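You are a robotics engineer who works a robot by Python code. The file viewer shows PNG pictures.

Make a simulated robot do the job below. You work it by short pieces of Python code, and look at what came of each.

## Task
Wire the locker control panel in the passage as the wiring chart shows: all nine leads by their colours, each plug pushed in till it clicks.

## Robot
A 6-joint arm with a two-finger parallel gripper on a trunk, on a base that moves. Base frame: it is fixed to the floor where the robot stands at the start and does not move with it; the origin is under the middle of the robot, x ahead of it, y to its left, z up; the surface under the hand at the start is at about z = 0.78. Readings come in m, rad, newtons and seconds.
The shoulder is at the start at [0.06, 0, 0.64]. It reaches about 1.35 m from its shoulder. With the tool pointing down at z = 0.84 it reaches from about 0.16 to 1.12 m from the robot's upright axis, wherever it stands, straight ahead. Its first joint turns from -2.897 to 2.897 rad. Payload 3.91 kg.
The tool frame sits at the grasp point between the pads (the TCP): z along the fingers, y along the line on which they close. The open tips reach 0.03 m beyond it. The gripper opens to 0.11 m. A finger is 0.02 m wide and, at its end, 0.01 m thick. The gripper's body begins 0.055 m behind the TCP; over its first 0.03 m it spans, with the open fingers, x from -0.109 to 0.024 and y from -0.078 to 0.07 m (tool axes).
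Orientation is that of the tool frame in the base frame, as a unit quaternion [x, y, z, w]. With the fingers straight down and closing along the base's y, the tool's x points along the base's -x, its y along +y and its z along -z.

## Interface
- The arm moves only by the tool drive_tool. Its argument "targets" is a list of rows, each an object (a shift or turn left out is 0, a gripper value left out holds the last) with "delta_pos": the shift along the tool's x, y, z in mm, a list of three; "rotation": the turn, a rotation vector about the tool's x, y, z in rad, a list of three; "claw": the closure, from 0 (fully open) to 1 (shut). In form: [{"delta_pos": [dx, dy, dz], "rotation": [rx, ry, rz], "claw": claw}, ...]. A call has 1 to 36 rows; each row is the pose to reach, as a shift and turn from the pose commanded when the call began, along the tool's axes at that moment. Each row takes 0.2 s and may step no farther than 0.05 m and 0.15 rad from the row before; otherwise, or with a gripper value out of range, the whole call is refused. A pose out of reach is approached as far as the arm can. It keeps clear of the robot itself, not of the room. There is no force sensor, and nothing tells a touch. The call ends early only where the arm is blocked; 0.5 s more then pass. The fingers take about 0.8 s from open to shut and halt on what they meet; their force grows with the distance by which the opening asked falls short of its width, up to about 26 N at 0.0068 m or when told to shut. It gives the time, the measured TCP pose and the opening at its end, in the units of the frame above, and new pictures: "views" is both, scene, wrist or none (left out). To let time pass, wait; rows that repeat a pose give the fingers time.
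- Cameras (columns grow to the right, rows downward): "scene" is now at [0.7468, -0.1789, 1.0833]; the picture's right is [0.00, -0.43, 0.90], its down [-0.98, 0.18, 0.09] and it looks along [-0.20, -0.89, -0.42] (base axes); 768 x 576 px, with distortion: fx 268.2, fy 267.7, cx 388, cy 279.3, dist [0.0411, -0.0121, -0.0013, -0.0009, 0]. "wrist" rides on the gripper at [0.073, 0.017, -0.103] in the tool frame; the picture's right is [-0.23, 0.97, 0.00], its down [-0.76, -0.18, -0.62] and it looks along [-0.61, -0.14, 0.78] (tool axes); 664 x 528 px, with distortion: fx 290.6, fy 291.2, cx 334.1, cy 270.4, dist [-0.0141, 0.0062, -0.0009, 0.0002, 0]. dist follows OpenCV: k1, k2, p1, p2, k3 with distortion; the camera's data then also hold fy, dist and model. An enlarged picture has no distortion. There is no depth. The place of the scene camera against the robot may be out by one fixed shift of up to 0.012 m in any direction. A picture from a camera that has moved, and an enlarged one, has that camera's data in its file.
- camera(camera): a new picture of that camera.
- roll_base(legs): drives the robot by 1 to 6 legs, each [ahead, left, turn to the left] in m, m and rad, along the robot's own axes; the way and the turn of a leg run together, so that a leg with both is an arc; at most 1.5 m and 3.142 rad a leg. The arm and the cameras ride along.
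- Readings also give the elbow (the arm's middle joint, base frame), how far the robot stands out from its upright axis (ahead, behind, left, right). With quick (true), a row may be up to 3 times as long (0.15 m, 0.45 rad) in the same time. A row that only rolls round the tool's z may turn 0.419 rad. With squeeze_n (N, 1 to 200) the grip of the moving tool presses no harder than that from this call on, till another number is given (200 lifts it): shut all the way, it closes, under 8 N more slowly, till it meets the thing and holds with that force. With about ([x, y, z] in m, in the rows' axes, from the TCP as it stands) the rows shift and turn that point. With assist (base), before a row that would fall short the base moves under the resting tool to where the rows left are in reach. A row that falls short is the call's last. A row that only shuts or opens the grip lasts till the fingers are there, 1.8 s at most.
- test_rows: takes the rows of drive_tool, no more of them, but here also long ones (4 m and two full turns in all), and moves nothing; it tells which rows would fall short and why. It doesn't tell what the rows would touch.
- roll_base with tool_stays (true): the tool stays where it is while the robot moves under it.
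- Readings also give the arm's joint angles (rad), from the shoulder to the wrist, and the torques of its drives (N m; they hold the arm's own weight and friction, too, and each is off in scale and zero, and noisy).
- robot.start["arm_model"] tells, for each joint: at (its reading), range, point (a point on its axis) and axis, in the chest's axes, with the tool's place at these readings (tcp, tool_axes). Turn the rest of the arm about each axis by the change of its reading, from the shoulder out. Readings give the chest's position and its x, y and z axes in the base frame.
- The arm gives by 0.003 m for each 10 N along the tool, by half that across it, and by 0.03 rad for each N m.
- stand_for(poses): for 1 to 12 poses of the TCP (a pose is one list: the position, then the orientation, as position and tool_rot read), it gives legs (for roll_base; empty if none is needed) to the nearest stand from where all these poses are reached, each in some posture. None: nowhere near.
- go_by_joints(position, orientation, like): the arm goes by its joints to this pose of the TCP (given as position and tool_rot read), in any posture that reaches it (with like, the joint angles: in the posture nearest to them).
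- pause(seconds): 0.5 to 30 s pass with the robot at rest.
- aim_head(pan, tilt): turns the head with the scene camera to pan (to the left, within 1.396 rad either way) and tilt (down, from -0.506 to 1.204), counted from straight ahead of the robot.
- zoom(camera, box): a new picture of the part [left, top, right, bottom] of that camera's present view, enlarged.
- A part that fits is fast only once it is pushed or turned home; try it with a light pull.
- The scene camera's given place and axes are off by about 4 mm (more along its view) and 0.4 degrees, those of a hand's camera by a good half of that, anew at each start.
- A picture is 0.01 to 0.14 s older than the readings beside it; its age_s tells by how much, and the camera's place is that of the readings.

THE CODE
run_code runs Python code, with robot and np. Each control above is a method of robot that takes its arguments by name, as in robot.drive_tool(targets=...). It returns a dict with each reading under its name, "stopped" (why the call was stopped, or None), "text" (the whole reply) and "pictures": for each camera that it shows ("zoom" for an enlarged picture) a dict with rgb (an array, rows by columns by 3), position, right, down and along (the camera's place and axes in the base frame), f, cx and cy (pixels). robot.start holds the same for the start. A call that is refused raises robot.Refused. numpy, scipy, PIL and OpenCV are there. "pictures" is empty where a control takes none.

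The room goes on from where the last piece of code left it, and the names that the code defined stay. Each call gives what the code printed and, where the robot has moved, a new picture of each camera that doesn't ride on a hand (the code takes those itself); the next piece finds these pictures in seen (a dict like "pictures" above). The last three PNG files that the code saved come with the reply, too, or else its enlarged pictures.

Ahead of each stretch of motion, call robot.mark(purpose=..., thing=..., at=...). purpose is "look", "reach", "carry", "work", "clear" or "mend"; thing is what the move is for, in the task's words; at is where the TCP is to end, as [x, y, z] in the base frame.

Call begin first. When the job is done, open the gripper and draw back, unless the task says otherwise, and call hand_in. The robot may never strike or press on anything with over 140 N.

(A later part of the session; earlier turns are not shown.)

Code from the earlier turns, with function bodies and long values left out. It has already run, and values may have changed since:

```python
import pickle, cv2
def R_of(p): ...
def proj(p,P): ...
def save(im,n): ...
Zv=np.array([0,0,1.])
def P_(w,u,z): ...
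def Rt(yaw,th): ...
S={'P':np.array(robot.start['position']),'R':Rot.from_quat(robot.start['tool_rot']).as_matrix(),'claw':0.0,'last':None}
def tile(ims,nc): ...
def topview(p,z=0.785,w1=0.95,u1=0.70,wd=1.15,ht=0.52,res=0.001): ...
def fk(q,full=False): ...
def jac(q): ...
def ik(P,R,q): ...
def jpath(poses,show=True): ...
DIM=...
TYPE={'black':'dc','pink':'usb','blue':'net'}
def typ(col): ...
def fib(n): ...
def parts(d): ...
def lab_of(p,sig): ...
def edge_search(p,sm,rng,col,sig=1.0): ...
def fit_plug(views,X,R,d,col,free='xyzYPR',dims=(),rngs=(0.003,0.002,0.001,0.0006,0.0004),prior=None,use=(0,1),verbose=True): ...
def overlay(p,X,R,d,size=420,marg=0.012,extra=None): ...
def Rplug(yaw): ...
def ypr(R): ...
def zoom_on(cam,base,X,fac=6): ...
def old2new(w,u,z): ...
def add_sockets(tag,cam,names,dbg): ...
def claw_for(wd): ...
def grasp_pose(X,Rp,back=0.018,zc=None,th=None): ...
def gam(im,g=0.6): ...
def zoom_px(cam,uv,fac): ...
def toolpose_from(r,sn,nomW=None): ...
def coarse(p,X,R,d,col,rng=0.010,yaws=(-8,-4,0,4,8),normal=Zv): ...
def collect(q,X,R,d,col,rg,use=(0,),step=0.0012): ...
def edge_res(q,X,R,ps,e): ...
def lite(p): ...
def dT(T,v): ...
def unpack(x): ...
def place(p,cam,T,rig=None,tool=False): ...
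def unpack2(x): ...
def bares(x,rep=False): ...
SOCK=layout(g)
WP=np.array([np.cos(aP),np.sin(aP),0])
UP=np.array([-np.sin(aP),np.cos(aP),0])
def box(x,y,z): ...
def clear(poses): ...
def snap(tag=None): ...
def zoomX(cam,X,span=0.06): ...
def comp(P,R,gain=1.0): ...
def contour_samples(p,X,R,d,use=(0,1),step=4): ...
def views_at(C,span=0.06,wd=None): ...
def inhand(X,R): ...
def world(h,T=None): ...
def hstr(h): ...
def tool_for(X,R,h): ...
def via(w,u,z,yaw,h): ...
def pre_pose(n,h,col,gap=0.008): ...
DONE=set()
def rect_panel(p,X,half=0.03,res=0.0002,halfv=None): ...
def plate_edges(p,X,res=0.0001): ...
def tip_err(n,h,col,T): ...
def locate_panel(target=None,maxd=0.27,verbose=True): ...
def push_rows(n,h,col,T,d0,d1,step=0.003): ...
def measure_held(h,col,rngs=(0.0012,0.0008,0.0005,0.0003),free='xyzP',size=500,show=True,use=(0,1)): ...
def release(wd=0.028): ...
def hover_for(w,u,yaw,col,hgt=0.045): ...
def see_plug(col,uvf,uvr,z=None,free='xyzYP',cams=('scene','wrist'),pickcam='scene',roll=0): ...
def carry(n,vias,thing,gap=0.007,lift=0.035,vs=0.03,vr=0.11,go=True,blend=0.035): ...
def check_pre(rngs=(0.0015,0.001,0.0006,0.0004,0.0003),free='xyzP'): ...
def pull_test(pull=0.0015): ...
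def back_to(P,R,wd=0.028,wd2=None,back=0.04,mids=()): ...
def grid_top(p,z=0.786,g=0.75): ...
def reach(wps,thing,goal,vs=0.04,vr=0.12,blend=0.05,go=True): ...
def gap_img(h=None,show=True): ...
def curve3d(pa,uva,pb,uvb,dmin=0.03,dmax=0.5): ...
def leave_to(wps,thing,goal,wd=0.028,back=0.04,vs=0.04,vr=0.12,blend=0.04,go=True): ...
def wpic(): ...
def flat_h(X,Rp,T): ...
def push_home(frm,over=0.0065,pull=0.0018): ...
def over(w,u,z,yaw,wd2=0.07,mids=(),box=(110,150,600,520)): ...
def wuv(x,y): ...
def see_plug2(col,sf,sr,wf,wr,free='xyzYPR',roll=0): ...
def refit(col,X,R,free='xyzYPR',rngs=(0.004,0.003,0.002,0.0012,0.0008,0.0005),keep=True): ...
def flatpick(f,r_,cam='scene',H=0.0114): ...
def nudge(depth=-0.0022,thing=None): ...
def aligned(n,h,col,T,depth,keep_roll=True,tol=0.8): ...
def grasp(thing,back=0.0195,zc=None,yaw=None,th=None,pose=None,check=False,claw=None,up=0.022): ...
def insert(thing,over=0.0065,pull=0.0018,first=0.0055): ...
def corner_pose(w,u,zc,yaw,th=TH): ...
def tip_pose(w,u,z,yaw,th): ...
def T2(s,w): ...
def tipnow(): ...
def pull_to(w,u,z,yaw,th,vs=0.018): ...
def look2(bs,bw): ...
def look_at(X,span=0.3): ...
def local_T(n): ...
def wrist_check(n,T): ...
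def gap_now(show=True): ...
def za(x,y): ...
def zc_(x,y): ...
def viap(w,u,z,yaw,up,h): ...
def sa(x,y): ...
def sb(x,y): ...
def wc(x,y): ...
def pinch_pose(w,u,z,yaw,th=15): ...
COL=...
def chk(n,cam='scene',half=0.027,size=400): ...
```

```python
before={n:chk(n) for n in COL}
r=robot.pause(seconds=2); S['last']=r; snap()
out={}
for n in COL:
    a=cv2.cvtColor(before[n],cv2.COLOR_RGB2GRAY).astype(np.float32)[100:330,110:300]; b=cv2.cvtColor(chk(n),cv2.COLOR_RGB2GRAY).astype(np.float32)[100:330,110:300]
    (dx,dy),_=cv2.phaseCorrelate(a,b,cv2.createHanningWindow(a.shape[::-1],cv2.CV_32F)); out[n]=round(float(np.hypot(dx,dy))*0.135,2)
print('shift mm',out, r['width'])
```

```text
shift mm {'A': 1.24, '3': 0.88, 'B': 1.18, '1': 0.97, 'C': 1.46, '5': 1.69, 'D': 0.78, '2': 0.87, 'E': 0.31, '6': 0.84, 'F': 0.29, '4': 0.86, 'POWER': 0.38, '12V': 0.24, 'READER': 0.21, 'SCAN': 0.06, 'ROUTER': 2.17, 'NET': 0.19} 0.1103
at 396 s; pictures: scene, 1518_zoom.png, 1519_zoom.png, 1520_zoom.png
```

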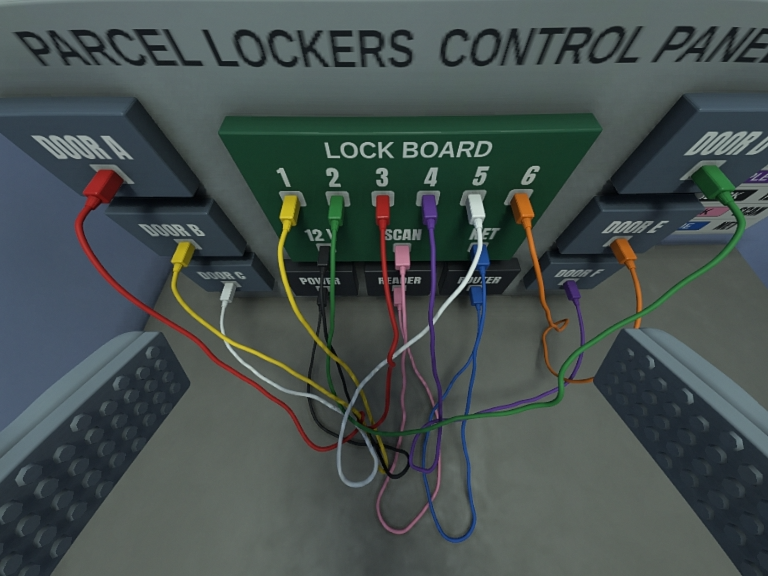

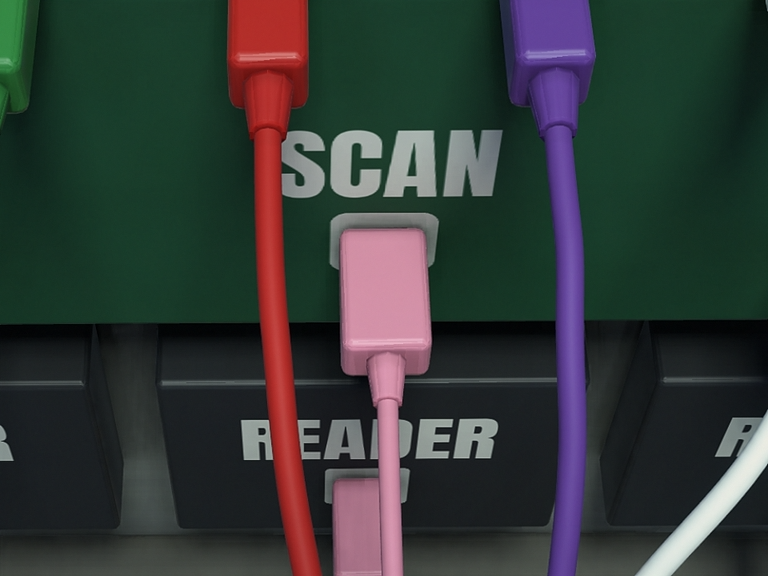

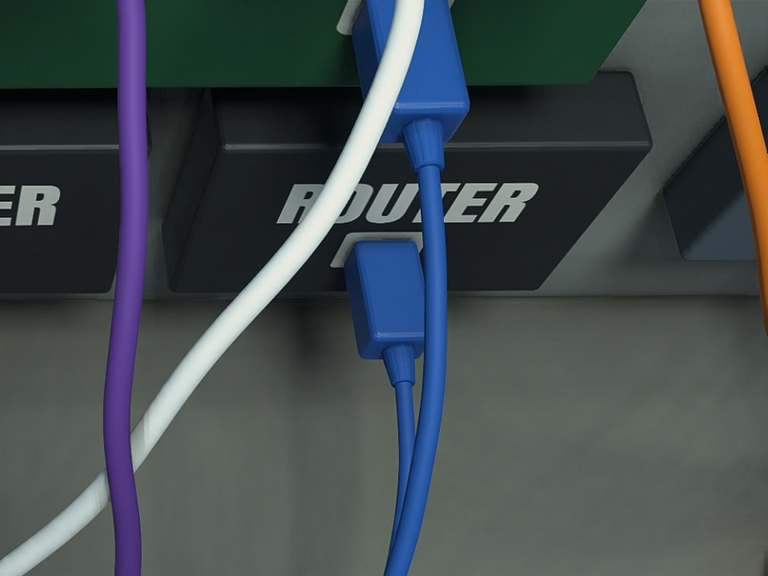

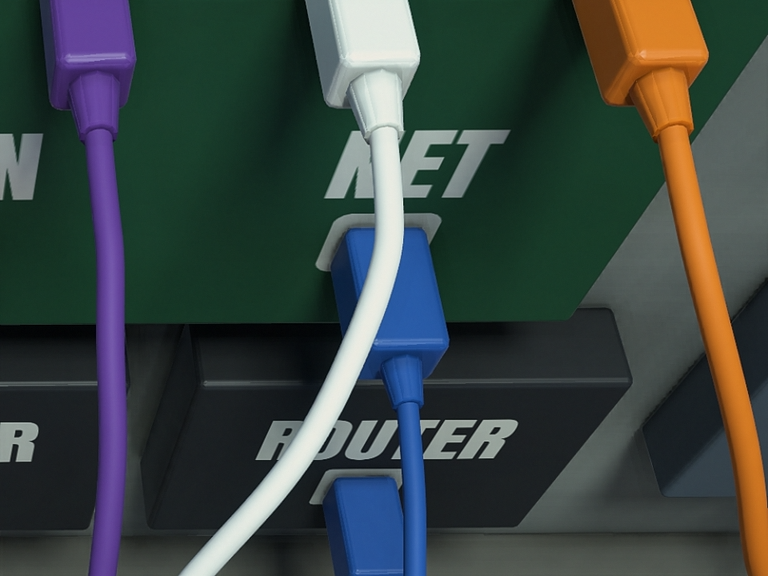

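```python
save(tile([chk(n) for n in ['1','2','3','4','5','6']],3),'a.png')
save(tile([chk(n) for n in ['A','B','C','D','E','F']],3),'b.png')
save(tile([chk(n) for n in ['12V','SCAN','NET','POWER','READER','ROUTER']],3),'c.png')
```

```text
at 396 s; pictures: a.png, b.png, c.png
```

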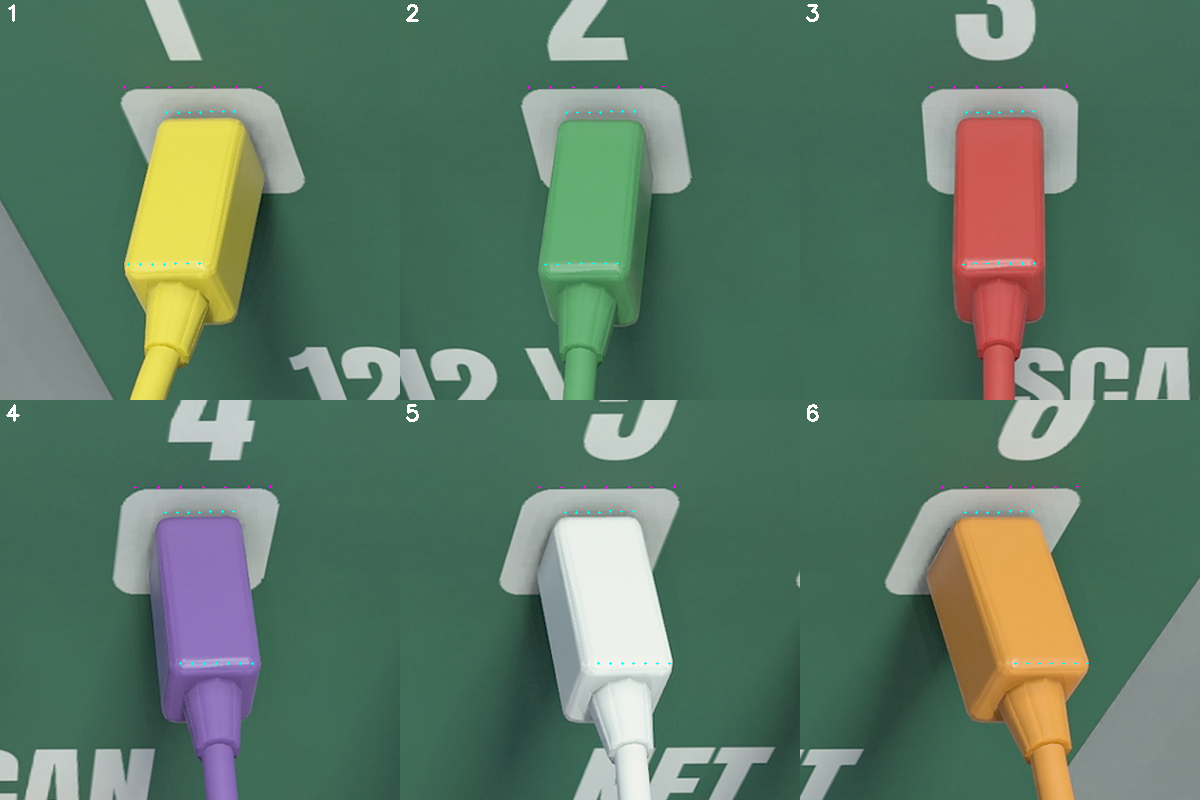

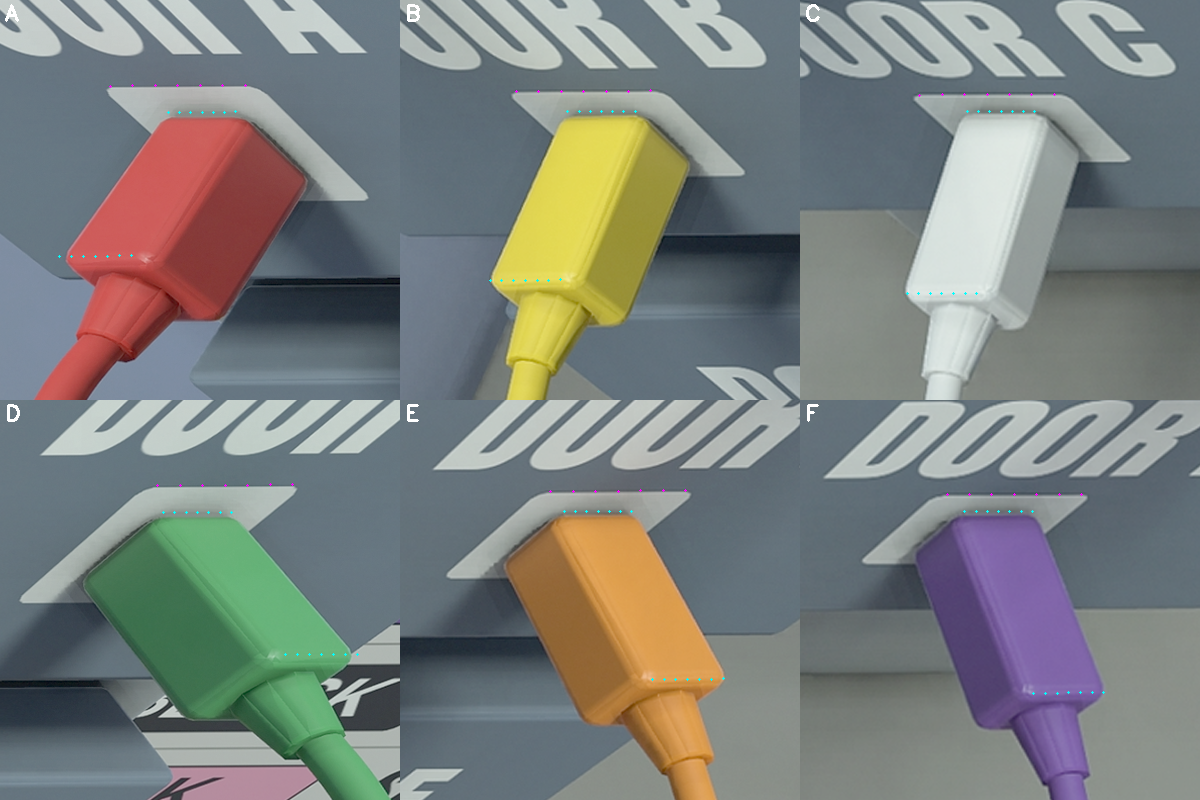

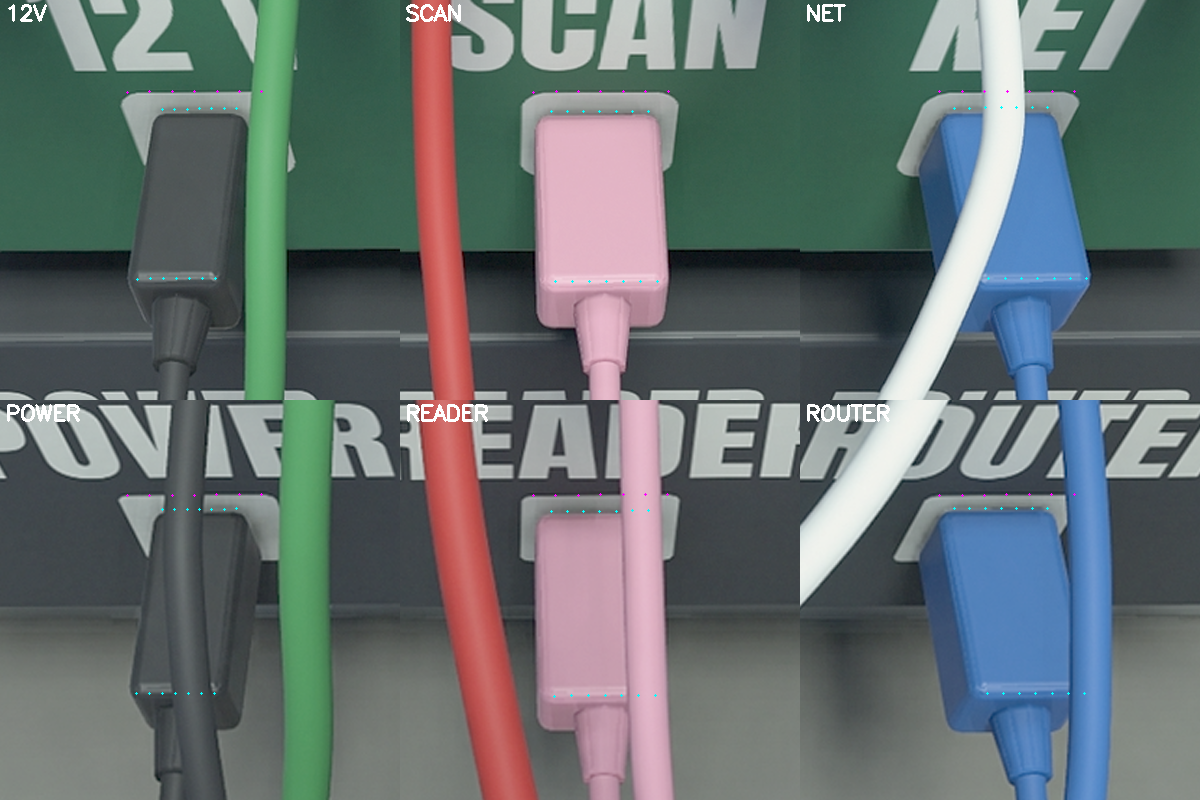

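Request:
hand_in()

```text
Handed in.
```

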